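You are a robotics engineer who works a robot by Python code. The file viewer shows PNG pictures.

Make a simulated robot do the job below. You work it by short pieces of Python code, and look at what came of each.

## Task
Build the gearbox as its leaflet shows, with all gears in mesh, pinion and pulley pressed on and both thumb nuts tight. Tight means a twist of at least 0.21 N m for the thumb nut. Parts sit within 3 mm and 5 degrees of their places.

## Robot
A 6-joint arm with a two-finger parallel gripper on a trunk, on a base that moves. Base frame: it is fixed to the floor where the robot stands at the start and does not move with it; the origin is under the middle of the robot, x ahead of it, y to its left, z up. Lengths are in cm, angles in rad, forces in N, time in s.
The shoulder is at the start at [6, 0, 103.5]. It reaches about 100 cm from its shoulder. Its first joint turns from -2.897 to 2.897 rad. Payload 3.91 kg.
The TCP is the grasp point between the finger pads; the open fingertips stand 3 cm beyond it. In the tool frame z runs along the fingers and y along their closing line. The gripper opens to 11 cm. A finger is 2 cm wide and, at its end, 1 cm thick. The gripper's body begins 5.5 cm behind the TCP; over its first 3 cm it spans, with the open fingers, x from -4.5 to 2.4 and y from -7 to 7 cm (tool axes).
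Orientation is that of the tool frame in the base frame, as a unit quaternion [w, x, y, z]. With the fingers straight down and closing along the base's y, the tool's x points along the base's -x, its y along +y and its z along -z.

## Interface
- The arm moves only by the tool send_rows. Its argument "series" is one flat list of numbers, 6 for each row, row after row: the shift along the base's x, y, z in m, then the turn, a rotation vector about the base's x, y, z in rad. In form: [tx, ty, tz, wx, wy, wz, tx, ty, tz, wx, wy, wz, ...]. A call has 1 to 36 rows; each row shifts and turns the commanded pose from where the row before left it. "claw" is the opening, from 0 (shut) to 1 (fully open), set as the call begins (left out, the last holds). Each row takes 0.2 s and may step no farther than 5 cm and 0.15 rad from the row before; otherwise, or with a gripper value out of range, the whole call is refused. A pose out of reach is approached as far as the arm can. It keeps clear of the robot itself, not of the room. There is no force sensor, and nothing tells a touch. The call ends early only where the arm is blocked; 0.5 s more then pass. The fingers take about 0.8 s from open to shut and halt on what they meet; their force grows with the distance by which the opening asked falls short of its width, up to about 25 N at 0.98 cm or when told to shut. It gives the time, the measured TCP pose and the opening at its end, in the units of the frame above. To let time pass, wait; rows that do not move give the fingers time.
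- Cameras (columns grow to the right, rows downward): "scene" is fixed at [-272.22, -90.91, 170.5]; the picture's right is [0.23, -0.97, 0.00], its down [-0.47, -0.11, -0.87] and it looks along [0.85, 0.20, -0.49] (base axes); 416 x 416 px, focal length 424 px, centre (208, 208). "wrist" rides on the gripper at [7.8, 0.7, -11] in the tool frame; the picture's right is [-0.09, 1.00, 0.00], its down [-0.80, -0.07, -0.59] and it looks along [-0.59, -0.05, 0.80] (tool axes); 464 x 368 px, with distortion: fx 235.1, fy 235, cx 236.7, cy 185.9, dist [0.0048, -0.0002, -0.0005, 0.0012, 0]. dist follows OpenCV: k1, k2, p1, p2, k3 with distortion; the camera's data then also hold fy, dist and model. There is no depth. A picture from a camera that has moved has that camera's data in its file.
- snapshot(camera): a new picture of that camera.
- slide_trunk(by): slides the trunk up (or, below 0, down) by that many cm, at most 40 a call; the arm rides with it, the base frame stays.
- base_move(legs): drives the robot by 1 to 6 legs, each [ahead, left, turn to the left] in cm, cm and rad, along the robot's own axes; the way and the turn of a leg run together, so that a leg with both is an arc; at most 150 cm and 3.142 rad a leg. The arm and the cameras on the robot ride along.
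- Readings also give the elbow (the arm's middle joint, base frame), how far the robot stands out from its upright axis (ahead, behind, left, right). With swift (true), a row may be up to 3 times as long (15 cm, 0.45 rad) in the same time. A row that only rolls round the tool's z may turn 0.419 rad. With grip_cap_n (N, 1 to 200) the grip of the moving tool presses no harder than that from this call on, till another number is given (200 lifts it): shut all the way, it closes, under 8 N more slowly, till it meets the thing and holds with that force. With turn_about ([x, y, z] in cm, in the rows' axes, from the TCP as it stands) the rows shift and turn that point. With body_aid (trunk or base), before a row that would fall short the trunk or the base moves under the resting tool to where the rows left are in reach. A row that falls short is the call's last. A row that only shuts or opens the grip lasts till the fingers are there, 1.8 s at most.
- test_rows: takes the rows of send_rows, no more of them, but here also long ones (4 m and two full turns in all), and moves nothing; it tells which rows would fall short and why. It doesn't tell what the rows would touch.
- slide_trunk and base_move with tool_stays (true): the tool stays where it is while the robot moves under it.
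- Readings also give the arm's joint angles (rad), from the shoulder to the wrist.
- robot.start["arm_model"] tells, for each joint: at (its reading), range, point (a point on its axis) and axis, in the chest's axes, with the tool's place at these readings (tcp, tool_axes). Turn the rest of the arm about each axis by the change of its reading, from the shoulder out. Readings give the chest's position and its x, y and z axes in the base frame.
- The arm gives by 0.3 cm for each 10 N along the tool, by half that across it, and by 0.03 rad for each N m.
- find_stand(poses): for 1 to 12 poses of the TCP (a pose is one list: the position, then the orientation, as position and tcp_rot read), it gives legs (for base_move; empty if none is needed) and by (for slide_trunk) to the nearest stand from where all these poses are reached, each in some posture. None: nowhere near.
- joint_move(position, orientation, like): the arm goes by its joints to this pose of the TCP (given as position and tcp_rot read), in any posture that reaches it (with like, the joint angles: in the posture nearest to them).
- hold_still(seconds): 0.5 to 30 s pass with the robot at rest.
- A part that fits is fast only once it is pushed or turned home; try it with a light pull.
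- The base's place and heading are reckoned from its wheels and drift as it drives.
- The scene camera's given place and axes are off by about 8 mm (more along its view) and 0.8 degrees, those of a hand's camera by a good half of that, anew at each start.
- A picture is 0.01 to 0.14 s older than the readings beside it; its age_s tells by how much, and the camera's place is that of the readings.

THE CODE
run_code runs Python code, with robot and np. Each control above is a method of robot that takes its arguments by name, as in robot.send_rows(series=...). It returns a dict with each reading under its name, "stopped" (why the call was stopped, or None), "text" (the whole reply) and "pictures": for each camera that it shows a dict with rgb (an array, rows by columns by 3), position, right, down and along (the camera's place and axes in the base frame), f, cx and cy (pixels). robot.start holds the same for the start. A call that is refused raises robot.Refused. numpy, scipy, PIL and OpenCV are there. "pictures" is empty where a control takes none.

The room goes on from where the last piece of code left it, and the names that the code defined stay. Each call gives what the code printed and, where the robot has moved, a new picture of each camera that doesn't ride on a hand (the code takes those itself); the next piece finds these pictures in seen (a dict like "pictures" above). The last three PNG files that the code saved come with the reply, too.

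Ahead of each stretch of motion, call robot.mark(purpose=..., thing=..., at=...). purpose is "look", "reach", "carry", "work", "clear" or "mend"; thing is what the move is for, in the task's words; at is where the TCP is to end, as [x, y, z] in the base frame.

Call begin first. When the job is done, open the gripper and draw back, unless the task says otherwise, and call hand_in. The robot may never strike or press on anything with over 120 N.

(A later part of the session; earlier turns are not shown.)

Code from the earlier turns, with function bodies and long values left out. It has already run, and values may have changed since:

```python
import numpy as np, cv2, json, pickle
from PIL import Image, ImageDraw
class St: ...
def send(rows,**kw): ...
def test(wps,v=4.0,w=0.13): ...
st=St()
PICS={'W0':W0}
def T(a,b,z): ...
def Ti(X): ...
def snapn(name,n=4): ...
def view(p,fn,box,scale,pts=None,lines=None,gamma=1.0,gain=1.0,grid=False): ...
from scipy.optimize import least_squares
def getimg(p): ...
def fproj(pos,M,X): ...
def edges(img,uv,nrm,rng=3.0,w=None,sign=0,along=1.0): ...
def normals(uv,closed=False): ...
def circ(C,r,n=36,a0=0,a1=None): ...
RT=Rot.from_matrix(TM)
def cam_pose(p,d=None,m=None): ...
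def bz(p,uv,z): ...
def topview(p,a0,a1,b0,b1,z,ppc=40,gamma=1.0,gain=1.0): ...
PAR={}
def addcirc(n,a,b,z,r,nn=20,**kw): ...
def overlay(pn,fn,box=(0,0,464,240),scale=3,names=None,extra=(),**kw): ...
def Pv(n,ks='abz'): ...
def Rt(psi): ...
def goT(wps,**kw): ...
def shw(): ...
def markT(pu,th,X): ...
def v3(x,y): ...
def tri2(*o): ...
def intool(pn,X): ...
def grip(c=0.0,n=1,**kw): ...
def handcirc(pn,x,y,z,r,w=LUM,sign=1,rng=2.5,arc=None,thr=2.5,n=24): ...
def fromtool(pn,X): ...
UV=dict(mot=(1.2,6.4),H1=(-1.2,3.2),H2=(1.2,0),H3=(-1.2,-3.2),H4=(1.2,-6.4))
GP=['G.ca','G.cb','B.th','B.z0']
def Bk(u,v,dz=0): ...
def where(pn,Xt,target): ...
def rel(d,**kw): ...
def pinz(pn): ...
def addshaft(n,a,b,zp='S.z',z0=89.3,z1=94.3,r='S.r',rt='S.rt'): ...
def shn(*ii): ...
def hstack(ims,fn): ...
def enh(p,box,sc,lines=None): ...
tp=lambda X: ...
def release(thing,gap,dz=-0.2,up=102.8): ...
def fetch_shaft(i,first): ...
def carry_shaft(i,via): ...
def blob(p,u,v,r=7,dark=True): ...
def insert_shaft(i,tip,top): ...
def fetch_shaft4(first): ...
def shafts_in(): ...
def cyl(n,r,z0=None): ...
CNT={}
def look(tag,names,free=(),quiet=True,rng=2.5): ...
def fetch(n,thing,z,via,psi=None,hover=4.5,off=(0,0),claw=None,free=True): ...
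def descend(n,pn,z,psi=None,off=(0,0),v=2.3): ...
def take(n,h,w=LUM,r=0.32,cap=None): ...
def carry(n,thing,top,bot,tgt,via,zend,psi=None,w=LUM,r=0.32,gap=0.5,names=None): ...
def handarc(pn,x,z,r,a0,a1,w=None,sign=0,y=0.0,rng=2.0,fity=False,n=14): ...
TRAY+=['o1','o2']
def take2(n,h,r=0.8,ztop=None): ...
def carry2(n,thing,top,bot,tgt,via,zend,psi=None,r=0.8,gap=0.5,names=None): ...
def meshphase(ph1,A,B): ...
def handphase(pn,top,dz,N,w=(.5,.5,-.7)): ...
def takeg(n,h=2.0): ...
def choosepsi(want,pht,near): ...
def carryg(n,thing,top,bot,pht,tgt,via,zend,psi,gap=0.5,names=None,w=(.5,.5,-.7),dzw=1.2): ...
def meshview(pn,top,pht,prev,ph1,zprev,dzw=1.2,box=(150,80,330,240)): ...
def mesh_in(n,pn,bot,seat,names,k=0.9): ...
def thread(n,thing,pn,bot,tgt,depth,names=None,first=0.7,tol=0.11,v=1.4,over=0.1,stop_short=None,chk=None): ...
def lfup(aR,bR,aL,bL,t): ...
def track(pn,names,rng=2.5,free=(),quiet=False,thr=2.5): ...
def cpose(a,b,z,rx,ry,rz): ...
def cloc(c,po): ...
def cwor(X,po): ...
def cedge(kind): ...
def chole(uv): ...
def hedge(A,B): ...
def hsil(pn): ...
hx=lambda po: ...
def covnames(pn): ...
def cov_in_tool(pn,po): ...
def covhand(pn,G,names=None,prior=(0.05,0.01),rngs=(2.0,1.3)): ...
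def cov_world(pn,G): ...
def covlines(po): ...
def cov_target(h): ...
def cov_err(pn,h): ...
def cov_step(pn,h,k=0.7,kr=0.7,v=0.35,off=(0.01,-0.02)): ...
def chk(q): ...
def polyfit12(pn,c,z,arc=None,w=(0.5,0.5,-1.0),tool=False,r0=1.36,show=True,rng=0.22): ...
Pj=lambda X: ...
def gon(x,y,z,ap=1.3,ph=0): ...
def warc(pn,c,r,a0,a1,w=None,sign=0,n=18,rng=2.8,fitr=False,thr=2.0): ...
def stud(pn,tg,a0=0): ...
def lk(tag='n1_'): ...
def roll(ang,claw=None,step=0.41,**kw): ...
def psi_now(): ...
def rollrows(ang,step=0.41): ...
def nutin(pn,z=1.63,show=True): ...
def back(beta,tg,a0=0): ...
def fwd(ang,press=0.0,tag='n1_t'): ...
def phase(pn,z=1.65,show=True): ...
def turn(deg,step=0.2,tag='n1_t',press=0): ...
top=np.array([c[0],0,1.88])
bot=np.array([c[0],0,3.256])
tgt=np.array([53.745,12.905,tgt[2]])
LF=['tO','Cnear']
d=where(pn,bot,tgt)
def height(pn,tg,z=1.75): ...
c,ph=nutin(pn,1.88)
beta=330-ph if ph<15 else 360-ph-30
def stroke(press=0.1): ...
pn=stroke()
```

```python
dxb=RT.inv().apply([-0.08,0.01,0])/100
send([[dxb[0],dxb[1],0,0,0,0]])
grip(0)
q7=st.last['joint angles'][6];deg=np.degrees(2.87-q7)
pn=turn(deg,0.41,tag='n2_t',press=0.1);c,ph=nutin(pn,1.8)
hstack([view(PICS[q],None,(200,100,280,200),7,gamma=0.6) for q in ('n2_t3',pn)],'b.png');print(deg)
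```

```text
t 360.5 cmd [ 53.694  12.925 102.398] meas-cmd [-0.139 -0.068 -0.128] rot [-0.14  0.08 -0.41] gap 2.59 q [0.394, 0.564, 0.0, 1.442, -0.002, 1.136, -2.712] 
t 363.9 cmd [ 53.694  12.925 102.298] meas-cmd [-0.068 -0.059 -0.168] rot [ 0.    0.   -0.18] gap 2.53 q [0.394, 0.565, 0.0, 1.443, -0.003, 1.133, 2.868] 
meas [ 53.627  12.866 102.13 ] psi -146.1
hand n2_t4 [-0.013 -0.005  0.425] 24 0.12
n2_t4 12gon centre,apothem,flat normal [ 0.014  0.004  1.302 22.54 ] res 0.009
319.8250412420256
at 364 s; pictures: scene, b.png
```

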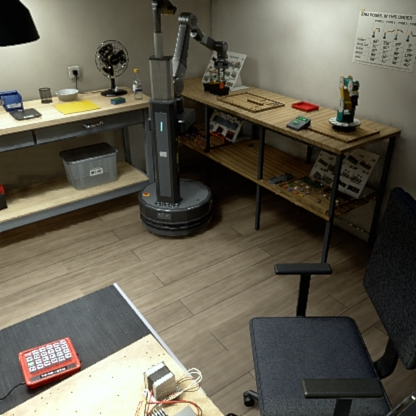

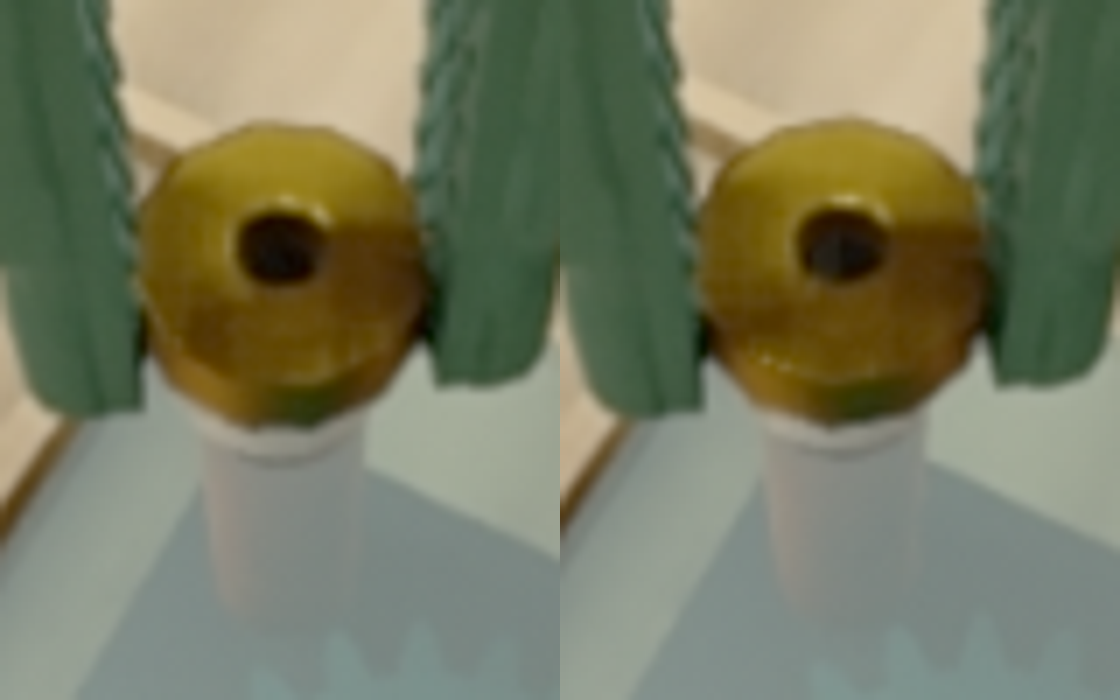

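```python
send([[0]*6],claw=3.4/11)
roll(-np.radians(308))
pn=lk('n2_');height(pn,tgt,1.75)
grip(0);snapn('tmp');nutin('tmp',1.8)
pn=turn(165,0.22,tag='n2_t');c,ph=nutin(pn,1.8)
hstack([view(PICS[q],None,(200,100,280,200),7,gamma=0.6) for q in ('tmp',pn)],'b.png')
```

```text
t 368.3 cmd [ 53.694  12.925 102.298] meas-cmd [-0.078 -0.002 -0.058] rot [ 0.2   0.16 -0.12] gap 3.43 q [0.398, 0.565, 0.0, 1.44, 0.003, 1.134, -2.515] 
meas [ 53.617  12.924 102.24 ] psi 161.9
n2_9 d [ 0.157 -0.046  0.005] [0.01 0.04 0.07] tO:24/0.17 Cnear:11/0.38 Ch3:5/0.36 Ch5:5/0.44 Ch6:5/0.19 Ch8:5/0.25 Ch11:5/0.93
n2_9 tool [ 53.753  12.889 102.232] est-cmd [ 0.058 -0.037 -0.066] [ 0.21  0.15 -0.02]
hand n2_9 [ 0.001 -0.02   0.429] 24 0.27
n2_9 12gon centre,apothem,flat normal [-0.065 -0.026  1.273  2.831] res 0.004
** nut bottom below stud top -1.06 lateral [0.005 0.011] phase 2.8 in tool [-0.005 -0.021  1.761]
t 369.5 cmd [ 53.694  12.925 102.298] meas-cmd [-0.091  0.013 -0.038] rot [ 0.2   0.16 -0.12] gap 2.53 q [0.398, 0.565, 0.0, 1.44, 0.003, 1.136, -2.515] 
hand tmp [-0.005 -0.004  0.432] 24 0.22
tmp 12gon centre,apothem,flat normal [-0.089 -0.011  1.266  7.824] res 0.006
t 372.7 cmd [ 53.694  12.925 102.298] meas-cmd [ 0.098 -0.022 -0.018] rot [-0.18 -0.18 -0.09] gap 2.53 q [0.394, 0.565, 0.0, 1.442, -0.005, 1.131, 0.372] 
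meas [ 53.793  12.903 102.28 ] psi -3.1
hand n2_t5 [-0.001 -0.009  0.423] 24 0.33
n2_t5 12gon centre,apothem,flat normal [-0.089  0.019  1.251  8.929] res 0.007
at 373 s; pictures: scene, b.png
```

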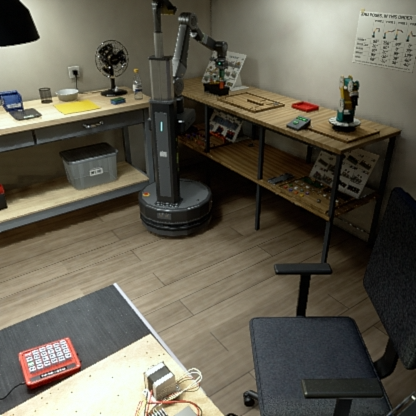

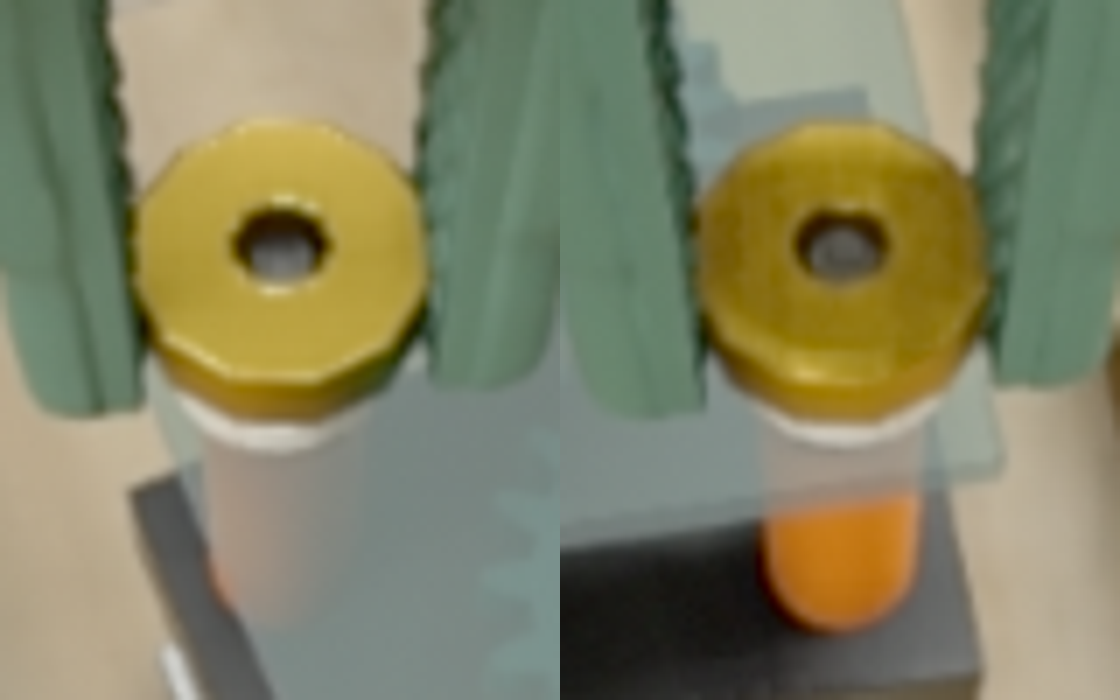

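```python
q0=pn
pn=turn(45,0.12,tag='n2_t');c,ph=nutin(pn,1.8)
hstack([view(PICS[q],None,(200,100,280,200),7,gamma=0.6) for q in (q0,pn)],'b.png')
```

```text
t 374.4 cmd [ 53.694  12.925 102.298] meas-cmd [ 0.07  -0.02  -0.008] rot [ 0.12  0.11 -0.16] gap 2.69 q [0.396, 0.565, 0.0, 1.44, 0.002, 1.136, 1.152] 
meas [ 53.764  12.905 102.29 ] psi -48.1
hand n2_t6 [ 0.    -0.006  0.461] 22 0.26
n2_t6 12gon centre,apothem,flat normal [-0.066 -0.013  1.297  9.26 ] res 0.006
at 374 s; pictures: scene, b.png
```

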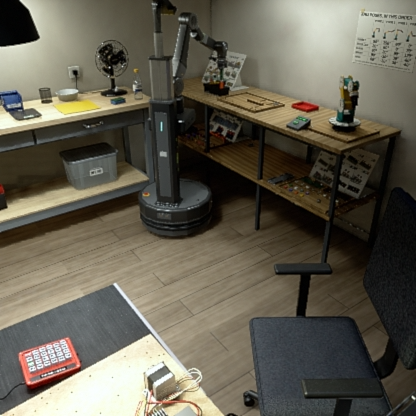

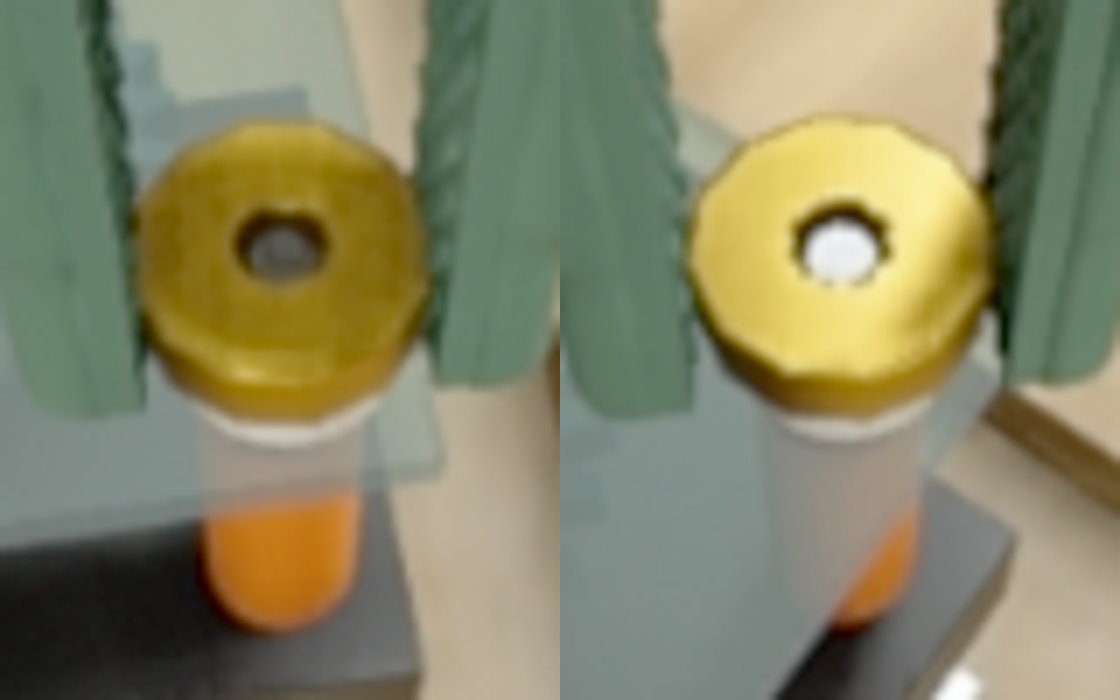

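```python
q0=pn
pn=turn(20,0.09,tag='n2_t');c,ph=nutin(pn,1.8)
hstack([view(PICS[q],None,(200,100,280,200),7,gamma=0.6) for q in (q0,pn)],'b.png')
```

```text
t 375.5 cmd [ 53.694  12.925 102.298] meas-cmd [ 0.07  -0.02   0.002] rot [-0.2   0.17  0.72] gap 2.54 q [0.394, 0.565, 0.0, 1.44, -0.003, 1.136, 1.489] 
meas [ 53.764  12.905 102.3  ] psi -68.1
hand n2_t7 [0.012 0.    0.467] 22 0.29
n2_t7 12gon centre,apothem,flat normal [-0.111 -0.006  1.243 18.002] res 0.017
at 375 s; pictures: scene, b.png
```

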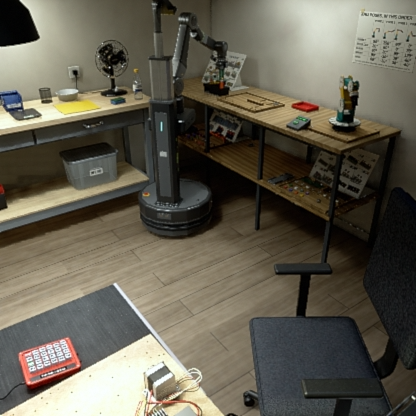

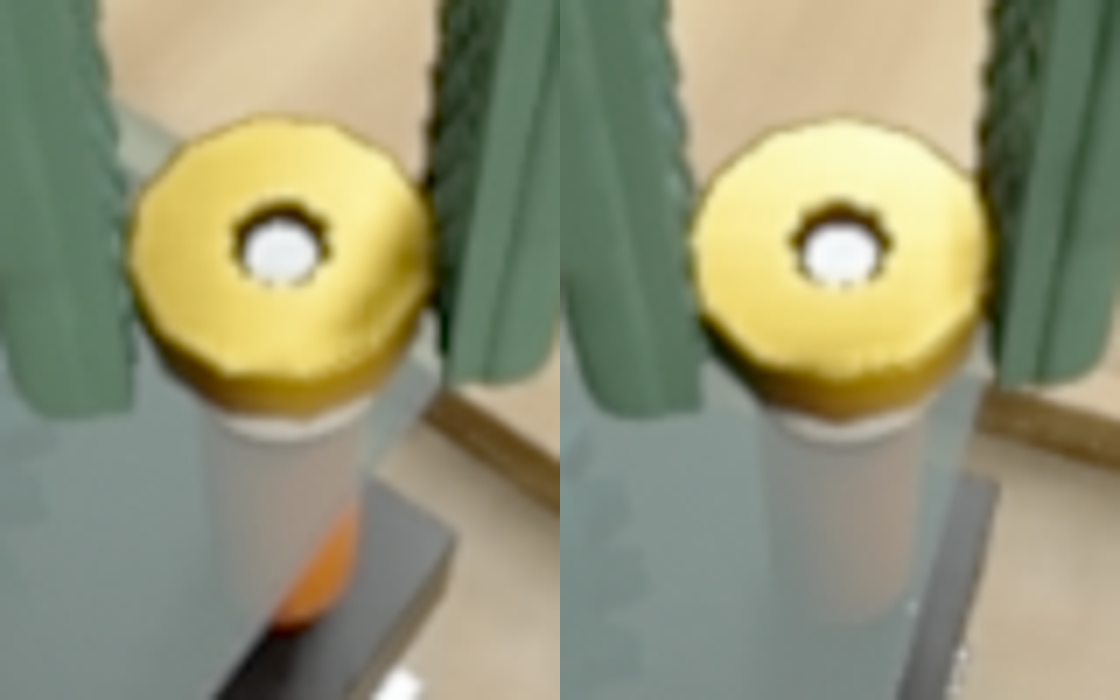

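```python
P0=np.array([68.5,-31,88.0]);ims=[];L_=[]
for q,p in PICS.items():
    try: cp=cam_pose(p)
    except Exception as e: continue
    Xc=(P0-cp[0])
    try: uv=fproj(*cp,P0)
    except Exception: continue
    if (cp[1].T@Xc)[2]>3 and 8<uv[0]<456 and 5<uv[1]<215: L_.append((q,np.round(uv),round(float(np.linalg.norm(Xc)),1)))
print(L_)
for q,uv,dd in sorted(L_,key=lambda x:x[2])[:8]:
    u,v=int(uv[0]),int(uv[1]);ims.append(view(PICS[q],None,(u-35,v-35,u+35,v+35),5,gamma=0.7))
hstack(ims[:4],'a.png')
if len(ims)>4: hstack(ims[4:],'b.png')
print([x[0] for x in sorted(L_,key=lambda x:x[2])[:8]])
```

```text
Traceback (most recent call last):
  File "code148", line 8, in <module>
    if (cp[1].T@Xc)[2]>3 and 8<uv[0]<456 and 5<uv[1]<215: L_.append((q,np.round(uv),round(float(np.linalg.norm(Xc)),1)))
                             ^^^^^^^^^^^
ValueError: The truth value of an array with more than one element is ambiguous. Use a.any() or a.all()
at 375 s; pictures: none, as the robot has not moved
```

```python
P0=np.array([68.5,-31,88.0]);ims=[];L_=[]
for q,p in PICS.items():
    try: cp=cam_pose(p)
    except Exception as e: continue
    Xc=(P0-cp[0])
    uv=np.ravel(fproj(*cp,P0))
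    if (cp[1].T@Xc)[2]>3 and 8<uv[0]<456 and 5<uv[1]<215: L_.append((q,np.round(uv),round(float(np.linalg.norm(Xc)),1)))
print(L_)
for q,uv,dd in sorted(L_,key=lambda x:x[2])[:8]:
    u,v=int(uv[0]),int(uv[1]);ims.append(view(PICS[q],None,(u-35,v-35,u+35,v+35),5,gamma=0.7))
hstack(ims[:4],'a.png')
if len(ims)>4: hstack(ims[4:],'b.png')
print([x[0] for x in sorted(L_,key=lambda x:x[2])[:8]])
```

```text
[('T1', array([124., 202.]), 42.8), ('S1a', array([ 94., 195.]), 33.1), ('S2a', array([124., 195.]), 30.6), ('S3a', array([159., 192.]), 29.0), ('S4a', array([191., 192.]), 28.0), ('gB_1', array([158., 171.]), 23.1), ('gB_2', array([143., 204.]), 19.9), ('gB_3', array([144., 204.]), 19.9), ('gC_1', array([226., 195.]), 23.8)]
['gB_2', 'gB_3', 'gB_1', 'gC_1', 'S4a', 'S3a', 'S2a', 'S1a']
at 375 s; pictures: a.png, b.png
```

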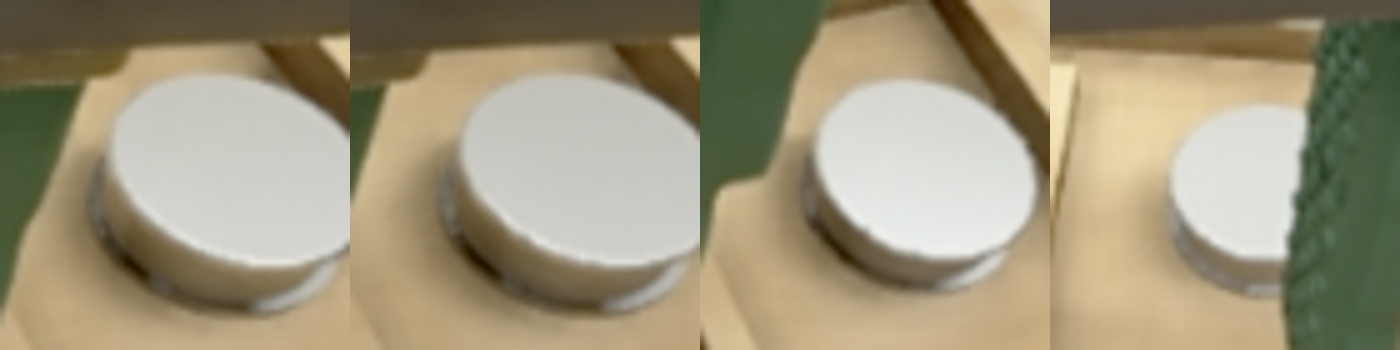

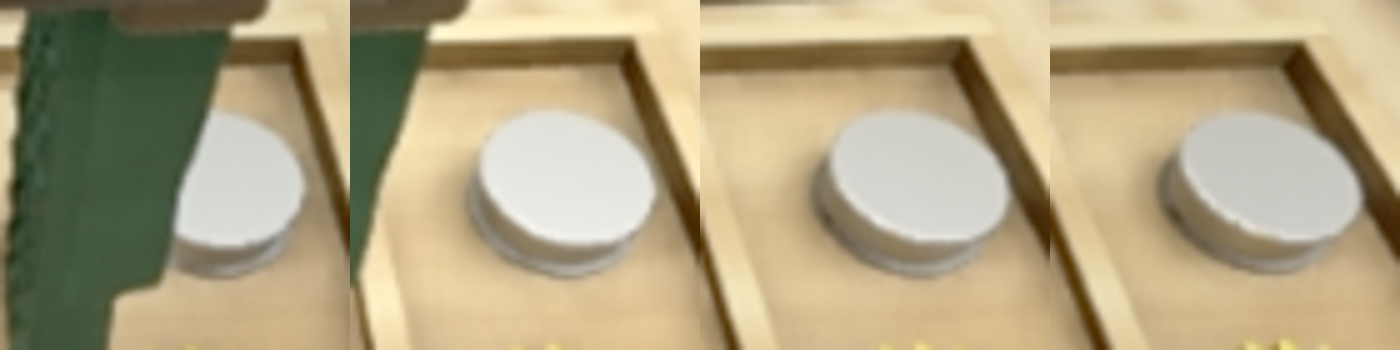

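```python
def mfit(pns,x0,w,sign,arcs=None,rngs=(5,3,2,1.5),n=32,thr=3):
    x=np.array(x0,float)
    for g in rngs:
        D=[]
        for q in pns:
            cp=cam_pose(PICS[q]);uv=fproj(*cp,circ(x[:3],x[3],n));nr=normals(uv,True)
            if ((uv-uv.mean(0))*nr).sum()<0: nr=-nr
            e,m,_=edges(getimg(PICS[q]),uv,nr,g,w=w,sign=sign,along=0);ok=m>thr
            D.append((cp,e,nr,ok))
        f=lambda x:np.concatenate([((fproj(*cp,circ(x[:3],x[3],n))-e)*nr).sum(1)[ok] for cp,e,nr,ok in D])
        s=least_squares(f,x,loss='soft_l1',f_scale=0.3);x=s.x
    J=s.jac;print(np.round(x,3),'n',len(s.fun),'res',np.round(np.median(abs(s.fun)),2),'sd',np.round(np.sqrt(np.diag(np.linalg.inv(J.T@J)))*0.3,3));return x
cs={'gB_2':(237,168,(143,204)),'gB_1':(925-700,168,(158,171)),'S3a':(567-350,178,(159,192)),'S2a':(918-700,177,(124,195)),'S1a':(1268-1050,177,(94,195))}
O=[]
for q,(x,y,(u,v)) in cs.items(): O.append((q,(u+35-0.5-(x+0.5)/5,v+35-0.5-(y+0.5)/5)))
Pp=tri2(*O);print(Pp)
Pp=np.ravel(Pp[0] if isinstance(Pp,tuple) else Pp)
xp=mfit(list(cs),[*Pp[:3],2.1],(-0.5,0,1),-1,rngs=(4,2.5,1.5))
ims=[topview(PICS[q],61,77,-39,-23,88.07,ppc=35,gamma=0.8) for q in ('gB_1','S3a')]
hstack([i if isinstance(i,Image.Image) else Image.fromarray(i) for i in ims],'a.png')
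ims=[]
for q in ('gB_2','gB_1','S3a'):
    cp=cam_pose(PICS[q]);uv=np.ravel(fproj(*cp,xp[:3]));u,v=int(uv[0]),int(uv[1])-3
    ims.append(view(PICS[q],None,(u-33,v-30,u+33,v+30),7,gamma=0.7,lines=[fproj(*cp,circ(xp[:3],xp[3],40)),(fproj(*cp,circ([xp[0],xp[1],86.87],xp[3],40)),'cyan')]))
hstack(ims,'b.png')
```

```text
(array([ 68.251, -32.   ,  88.027]), [0.034450404753835595, 0.019028957086434487, 0.0040912406992290925, 0.003997448186725681, 0.012560948922109625])
[ 68.222 -31.92   88.218   1.974] n 160 res 0.19 sd [0.021 0.022 0.031 0.005]
at 375 s; pictures: a.png, b.png
```

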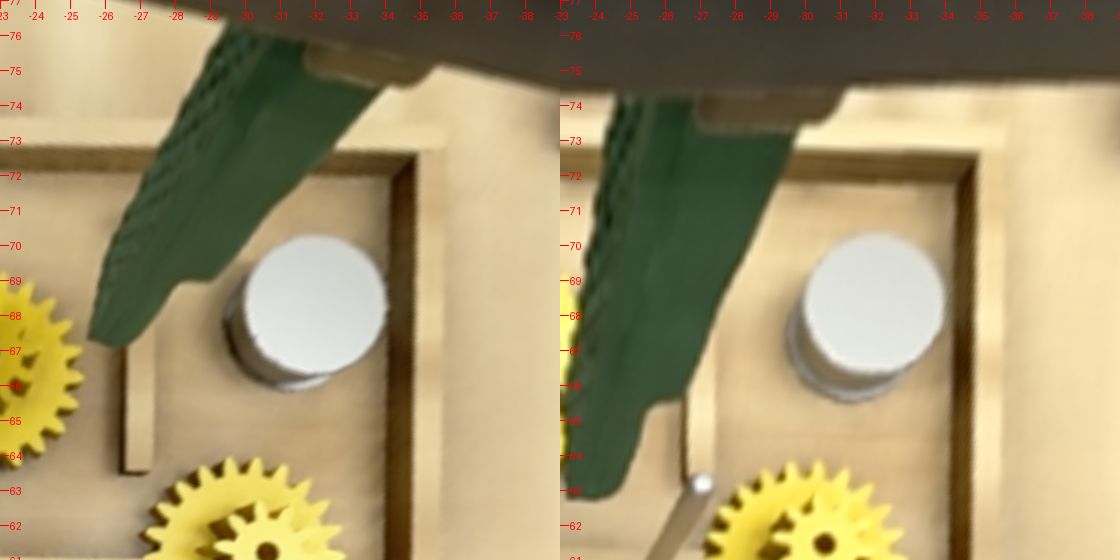

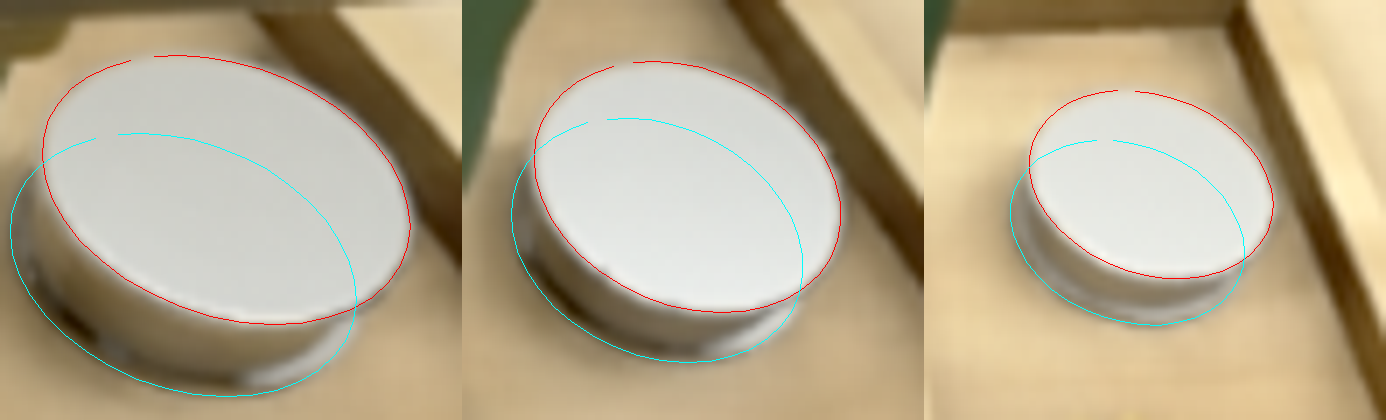

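```python
addcirc('pu',xp[0],xp[1],xp[2],xp[3],32,w=[-0.5,0,1],sign=-1)
print(GP if 'GP' in globals() else None)
c=Ti(st.p);PP=-90.0
W=[(c+[0,0,2.6],None,2.5),([55.2,8.0,105.2],-72,4.5),([66.0,-26.0,100.0],-88,5.0)]
print(test([(T(*w[0]),Rt(w[1]) if w[1] is not None else None,w[2]) for w in W]+[(T(xp[0],xp[1],94.1),Rt(PP),3),(T(xp[0],xp[1],90.0),Rt(PP),3)]))
view(PICS['S4a'],'a.png',(0,60,464,260),3,gamma=0.8)
view(PICS['T1'],'b.png',(0,60,464,260),3,gamma=0.8)
```

```text
['G.ca', 'G.cb', 'B.th', 'B.z0']
every row is in reach
at 375 s; pictures: scene, a.png, b.png
```

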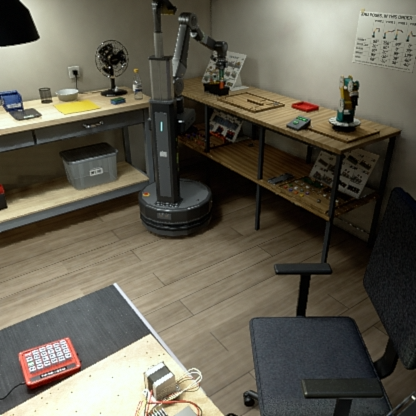

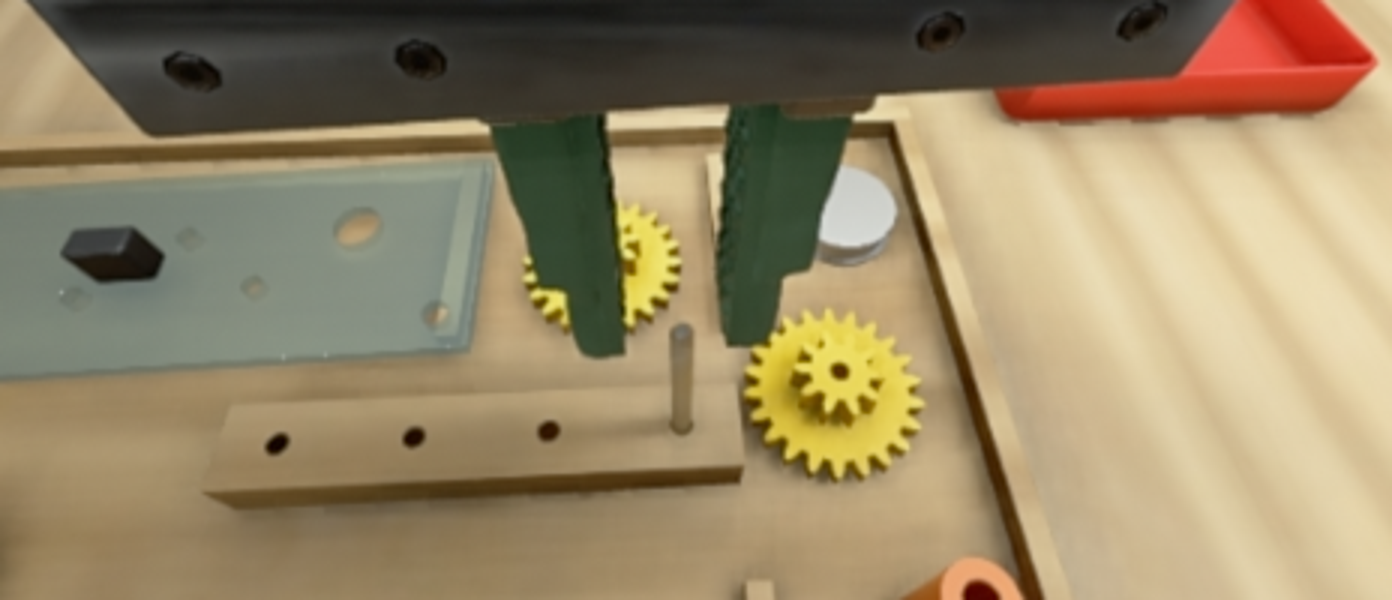

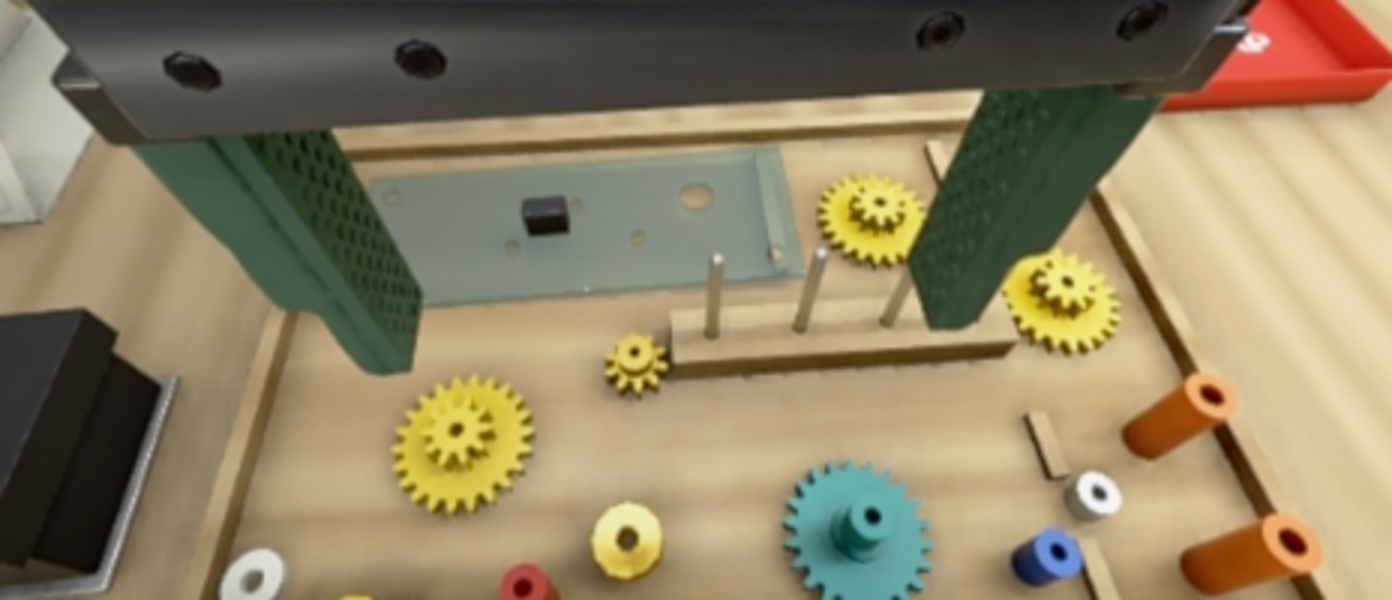

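```python
release('second thumb nut',5.0,dz=0,up=104.9)
goT(W[:1]);snapn('n2_done');view(PICS['n2_done'],'a.png',(150,40,330,200),5,gamma=0.7)
TRAY.append('pu')
pn=fetch('pu','pulley',90.1,W[1:],psi=PP,hover=4.0)
print(Pv('pu'))
```

```text
t 380.4 cmd [ 68.292 -32.02   94.1  ] meas-cmd [ 0.031  0.203 -0.23 ] rot [-0.26 -0.01 -0.47] gap 5.02 q [1.129, 1.168, 0.0, 0.552, -0.005, 1.417, 1.159] 
pu_1 d [-0.053 -0.001  0.088] [-0.    0.01  0.01] rh4:16/0.16 pu:32/0.32
pu_1 tool [ 68.247 -31.816  94.02 ] est-cmd [-0.044  0.204 -0.08 ] [-0.33 -0.01 -0.41]
[ 68.2   -31.912  88.218]
at 380 s; pictures: scene, a.png, b.png
```

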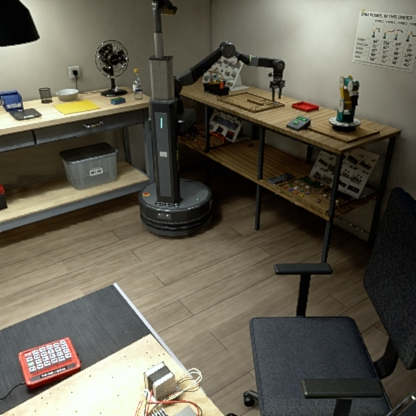

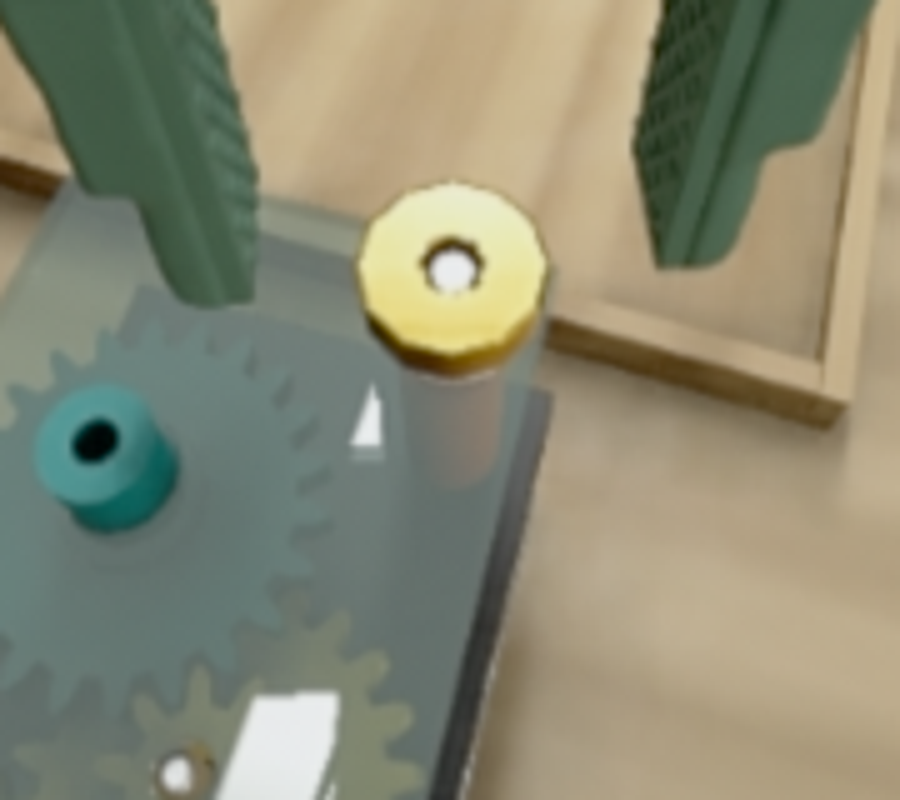

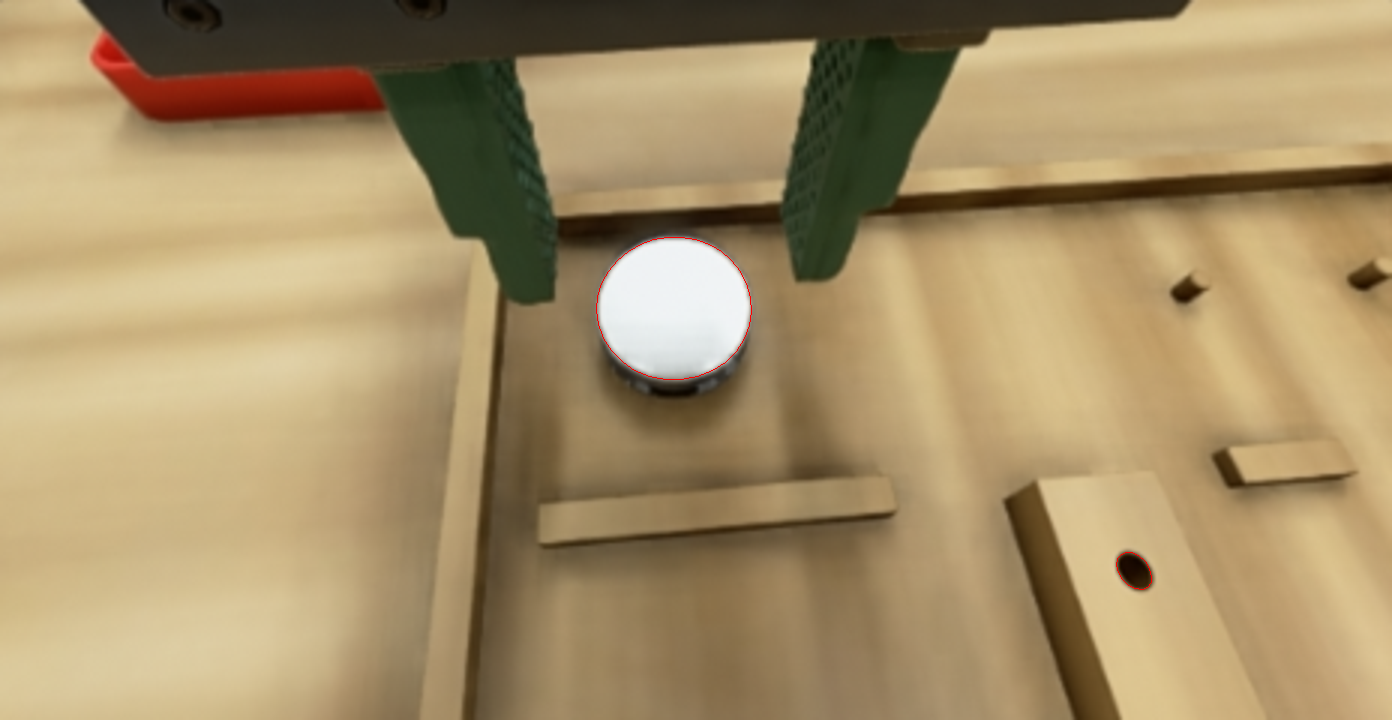

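```python
print('far rim',bz(PICS[pn],v3(503,290),88.07))
pn=descend('pu',pn,90.08,psi=PP)
xp=mfit(['gB_2','gB_1','S3a','S2a','pu_1','pu_2'],[*Pv('pu'),2.0],(-0.5,0,1),-1,rngs=(2.5,1.5))
view(PICS[pn],'b.png',(170,80,310,200),8,gamma=0.7)
```

```text
far rim [ 72.607 -32.796  88.07 ]
t 381.2 cmd [ 68.245 -32.116  90.16 ] meas-cmd [-0.125  0.06  -0.1  ] rot [-0.17 -0.21 -0.37] gap 5.02 q [1.134, 1.206, 0.0, 0.583, 0.003, 1.349, 1.143] 
pu_2 d [-0.062 -0.042 -0.002] [ 0.   -0.01 -0.01] rh4:16/0.27 pu:32/0.50
pu_2 tool [ 68.089 -32.034  90.082] est-cmd [-0.155  0.082 -0.077] [-0.18 -0.17 -0.35]
in tool [0.117 0.106 1.865]
[ 68.206 -31.9    88.244   1.967] n 192 res 0.22 sd [0.006 0.008 0.012 0.003]
at 381 s; pictures: scene, a.png, b.png
```

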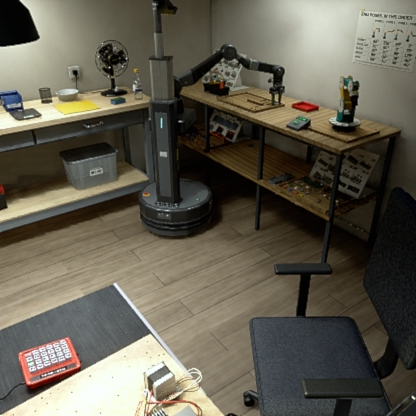

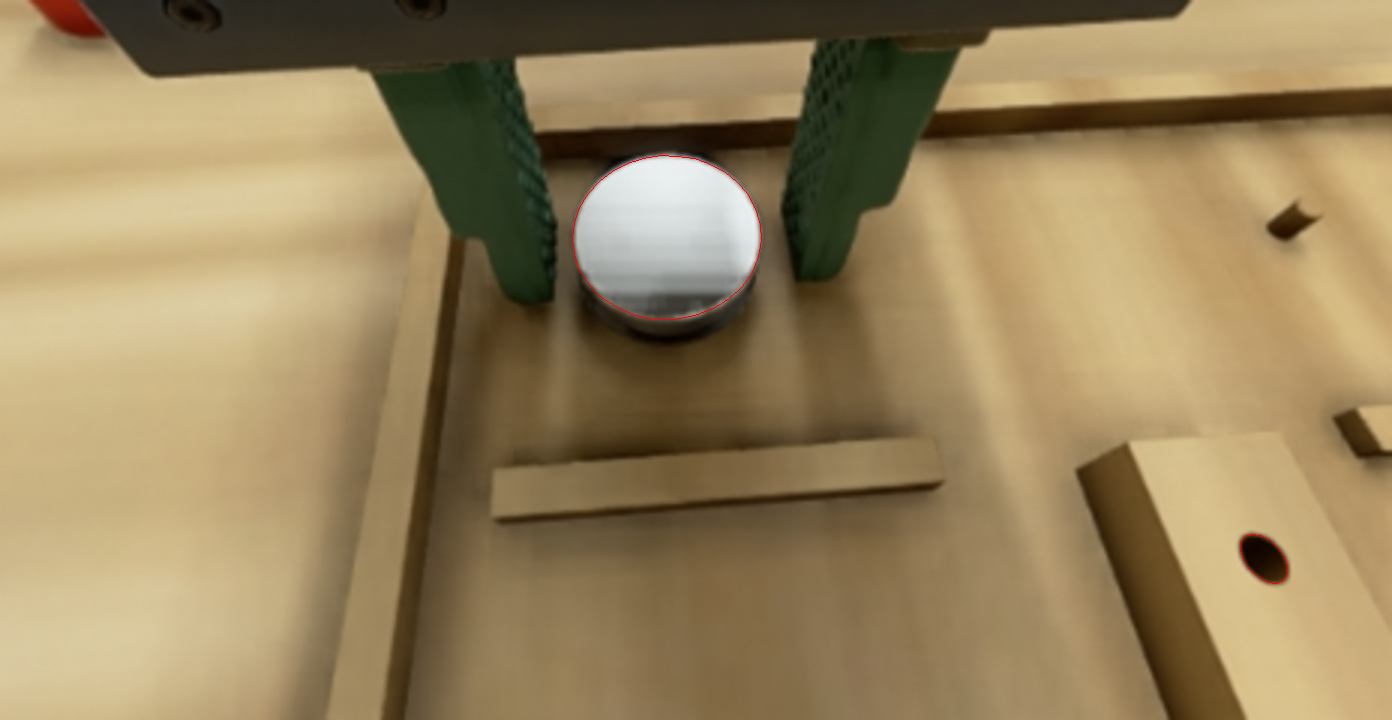

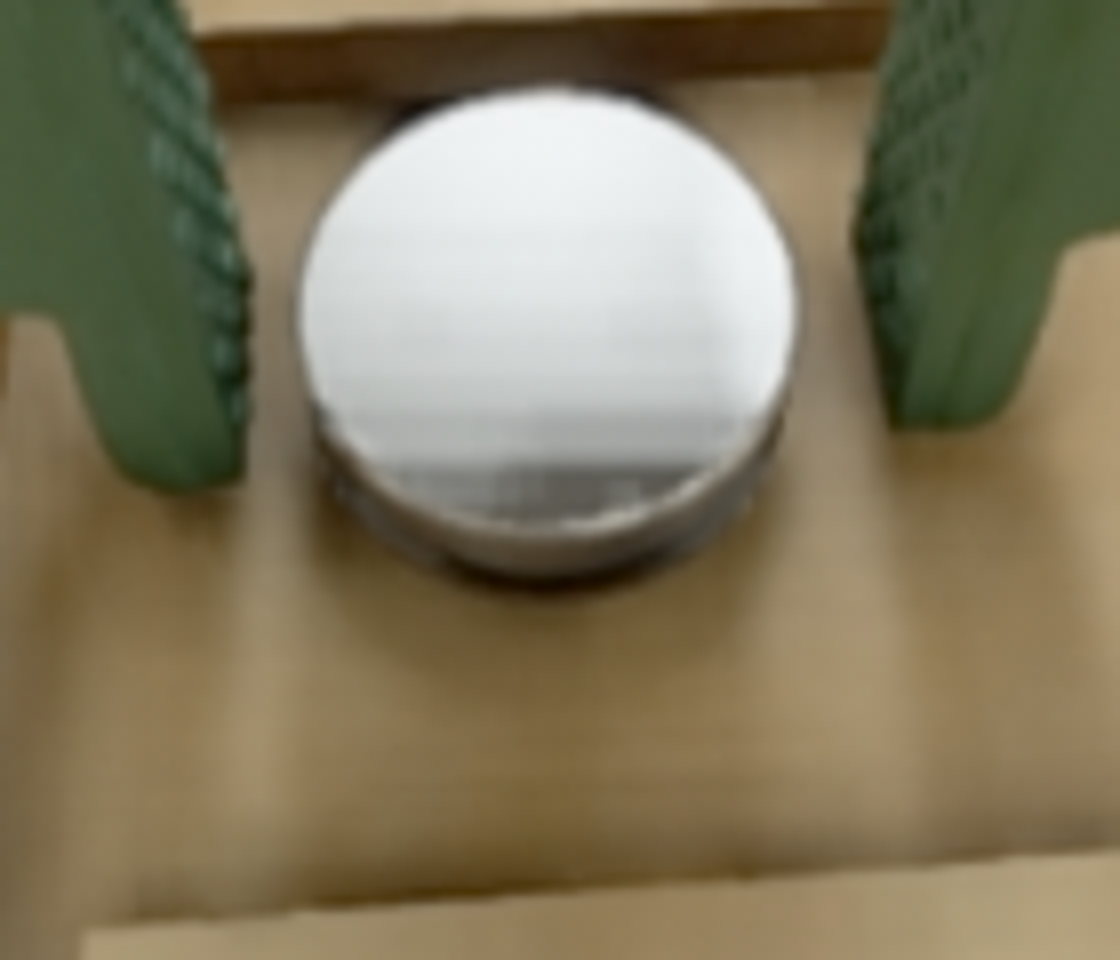

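```python
PAR['pu.z']=88.25
X=intool(pn,[xp[0],xp[1],88.25]);print(X)
grip(0);TRAY.remove('pu')
snapn('pu_g');c=handcirc('pu_g',X[0],0,X[2],1.97,w=(-0.5,0,1),sign=-1,n=36,arc=lambda t:(abs(t-180)<70)|(t<60)|(t>300))
top=np.array([c[0],0,X[2]]);bot=top+[0,0,1.39]
assert st.last['finger_gap']>3.6
tgt=Pv('tO').copy();print(tgt)
Pt=tgt+[0,0,5.2]-(RT*Rt(PP)).apply(bot)
c=Ti(st.p)
W=[(c+[0,0,2.4],PP,2.5),([66.5,-25.0,100.0],PP,4.8),([60.0,5.0,108.0],PP,5.0),(Pt+[0,-0.15,0],PP,2.5)]
markT('carry','pulley',[tgt[0],tgt[1],tgt[2]+bot[2]-1.0])
goT(W);shw()
snapn('pu_h');pn='pu_h'
overlay(pn,'a.png',names=['Cnear','Cfar','Cright','tO']+hsil(pn),gamma=0.8,extra=[circ([53.745,12.905,100.42],0.435)])
view(PICS[pn],'b.png',(160,40,320,200),6,gamma=0.7)
```

```text
[0.129 0.111 1.833]
t 382.4 cmd [ 68.245 -32.116  90.16 ] meas-cmd [ 0.003  0.064 -0.19 ] rot [ 0.02  0.21 -0.27] gap 3.83 q [1.133, 1.211, 0.0, 0.574, 0.002, 1.358, 1.143] 
hand pu_g [0.093 0.006 1.984] 23 0.28
[57.663 16.602 99.795]
t 386.1 cmd [ 57.663  16.36  108.218] meas-cmd [-0.065  0.201 -0.238] rot [ 0.06 -0.15 -0.37] gap 3.83 q [0.354, 0.6, 0.0, 1.204, -0.002, 1.332, 1.932]
at 386 s; pictures: scene, a.png, b.png
```

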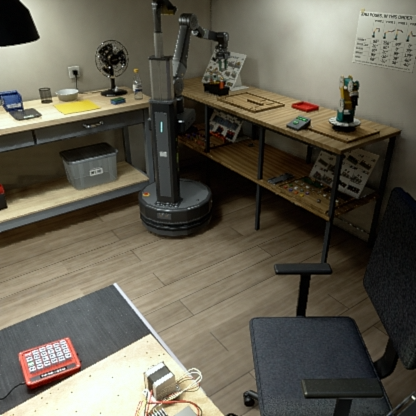

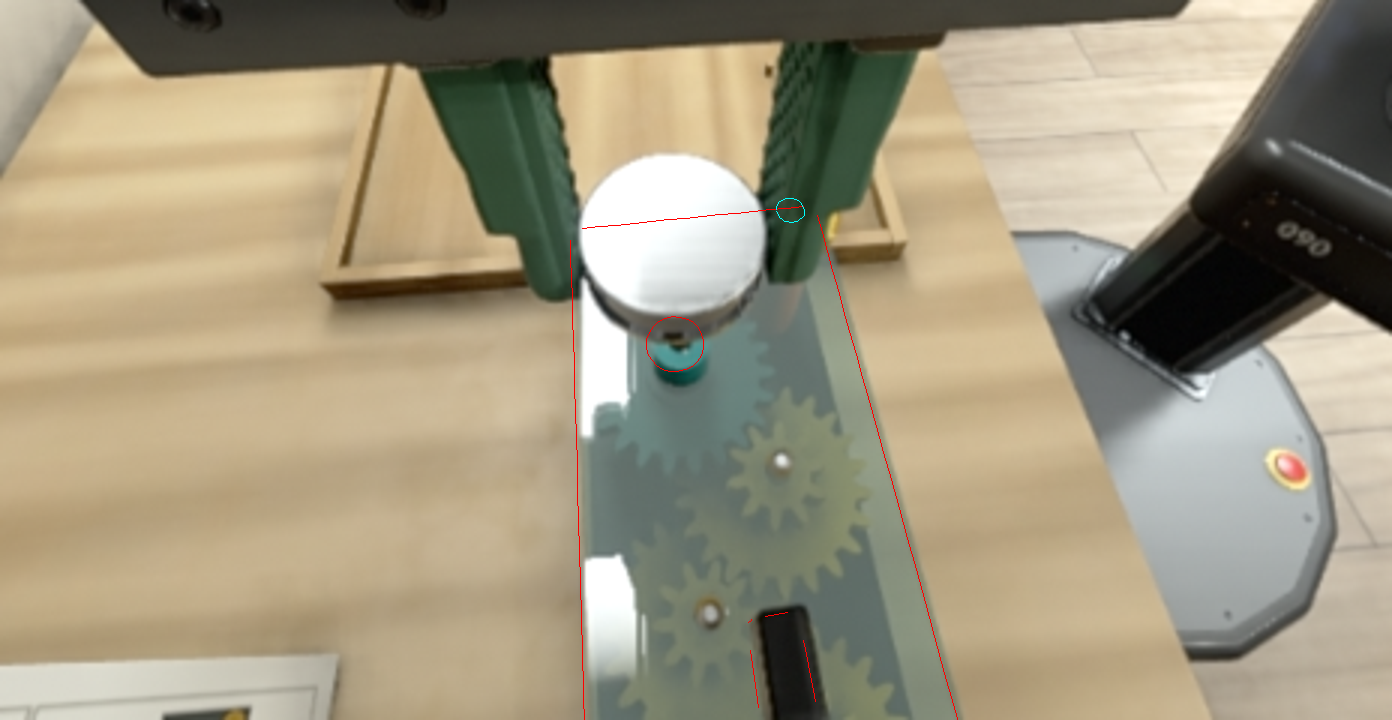

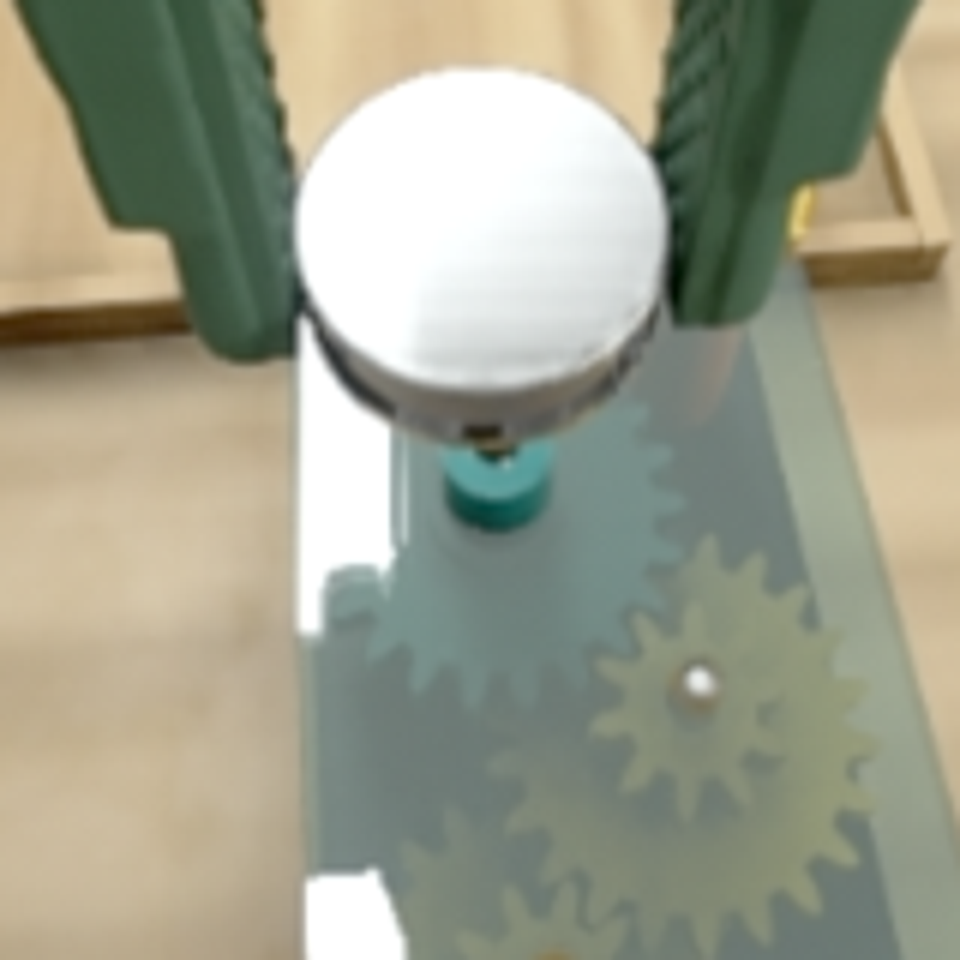

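```python
print(hsil(pn))
LF=['Cnear','Cfar']
track(pn,LF+hsil(pn),rng=4)
track(pn,LF+hsil(pn),rng=2)
vh=warc(pn,tgt,0.8,0,180,w=(-.3,.7,.6),sign=-1,rng=2.5,fitr=True)
vh=warc(pn,tgt,0.81,0,180,w=(-.3,.7,.6),sign=-1,rng=2.5)
print('hub foot');warc(pn,[tgt[0],tgt[1],Bk(0,0,5.6)[2]],0.8,10,170,w=(1,0,0),sign=1,rng=2.5)
print('shaft top z',{k:v for k,v in PAR.items() if k.startswith(('S1','S2','S3','S4','sh'))})
c=handcirc(pn,top[0],0,top[2],1.98,w=(-0.5,0,1),sign=-1,n=36,arc=lambda t:(abs(t-180)<70)|(t<60)|(t>300))
overlay(pn,'a.png',names=LF+hsil(pn),box=(140,0,320,200),scale=5,gamma=0.8,extra=[circ([vh[0],vh[1],tgt[2]],0.8),circ(fromtool(pn,top),2.0),circ(fromtool(pn,bot),2.0),circ(Bk(*UV['H3'],6.3),0.25),circ(Bk(*UV['H2'],6.3),0.25)])
```

```text
['Ch2', 'Ch3', 'Ch5', 'Ch6', 'Ch9', 'Ch11']
pu_h d [ 0.124  0.123 -0.067] [0.02 0.03 0.01] Cnear:17/0.23 Cfar:14/0.28 Ch5:5/1.17 Ch9:5/0.03
pu_h tool [ 57.826  16.689 107.878] est-cmd [ 0.162  0.329 -0.34 ] [-0.06 -0.14 -0.36]
pu_h d [ 0.15   0.113 -0.086] [-0.03  0.07 -0.19] Cnear:17/0.66 Cfar:14/0.58 Ch5:5/0.38 Ch9:5/0.19 Ch2:5/0.25 Ch6:5/1.06
pu_h tool [ 57.852  16.679 107.858] est-cmd [ 0.188  0.32  -0.359] [-0.11 -0.1  -0.56]
  warc [57.679 16.688  0.796] 17 0.2
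  warc [57.675 16.67   0.81 ] 16 0.15
hub foot
  warc [57.667 16.733  0.8  ] 18 0.19
shaft top z {}
hand pu_h [ 0.074 -0.019  1.945] 24 0.36
at 386 s; pictures: a.png
```

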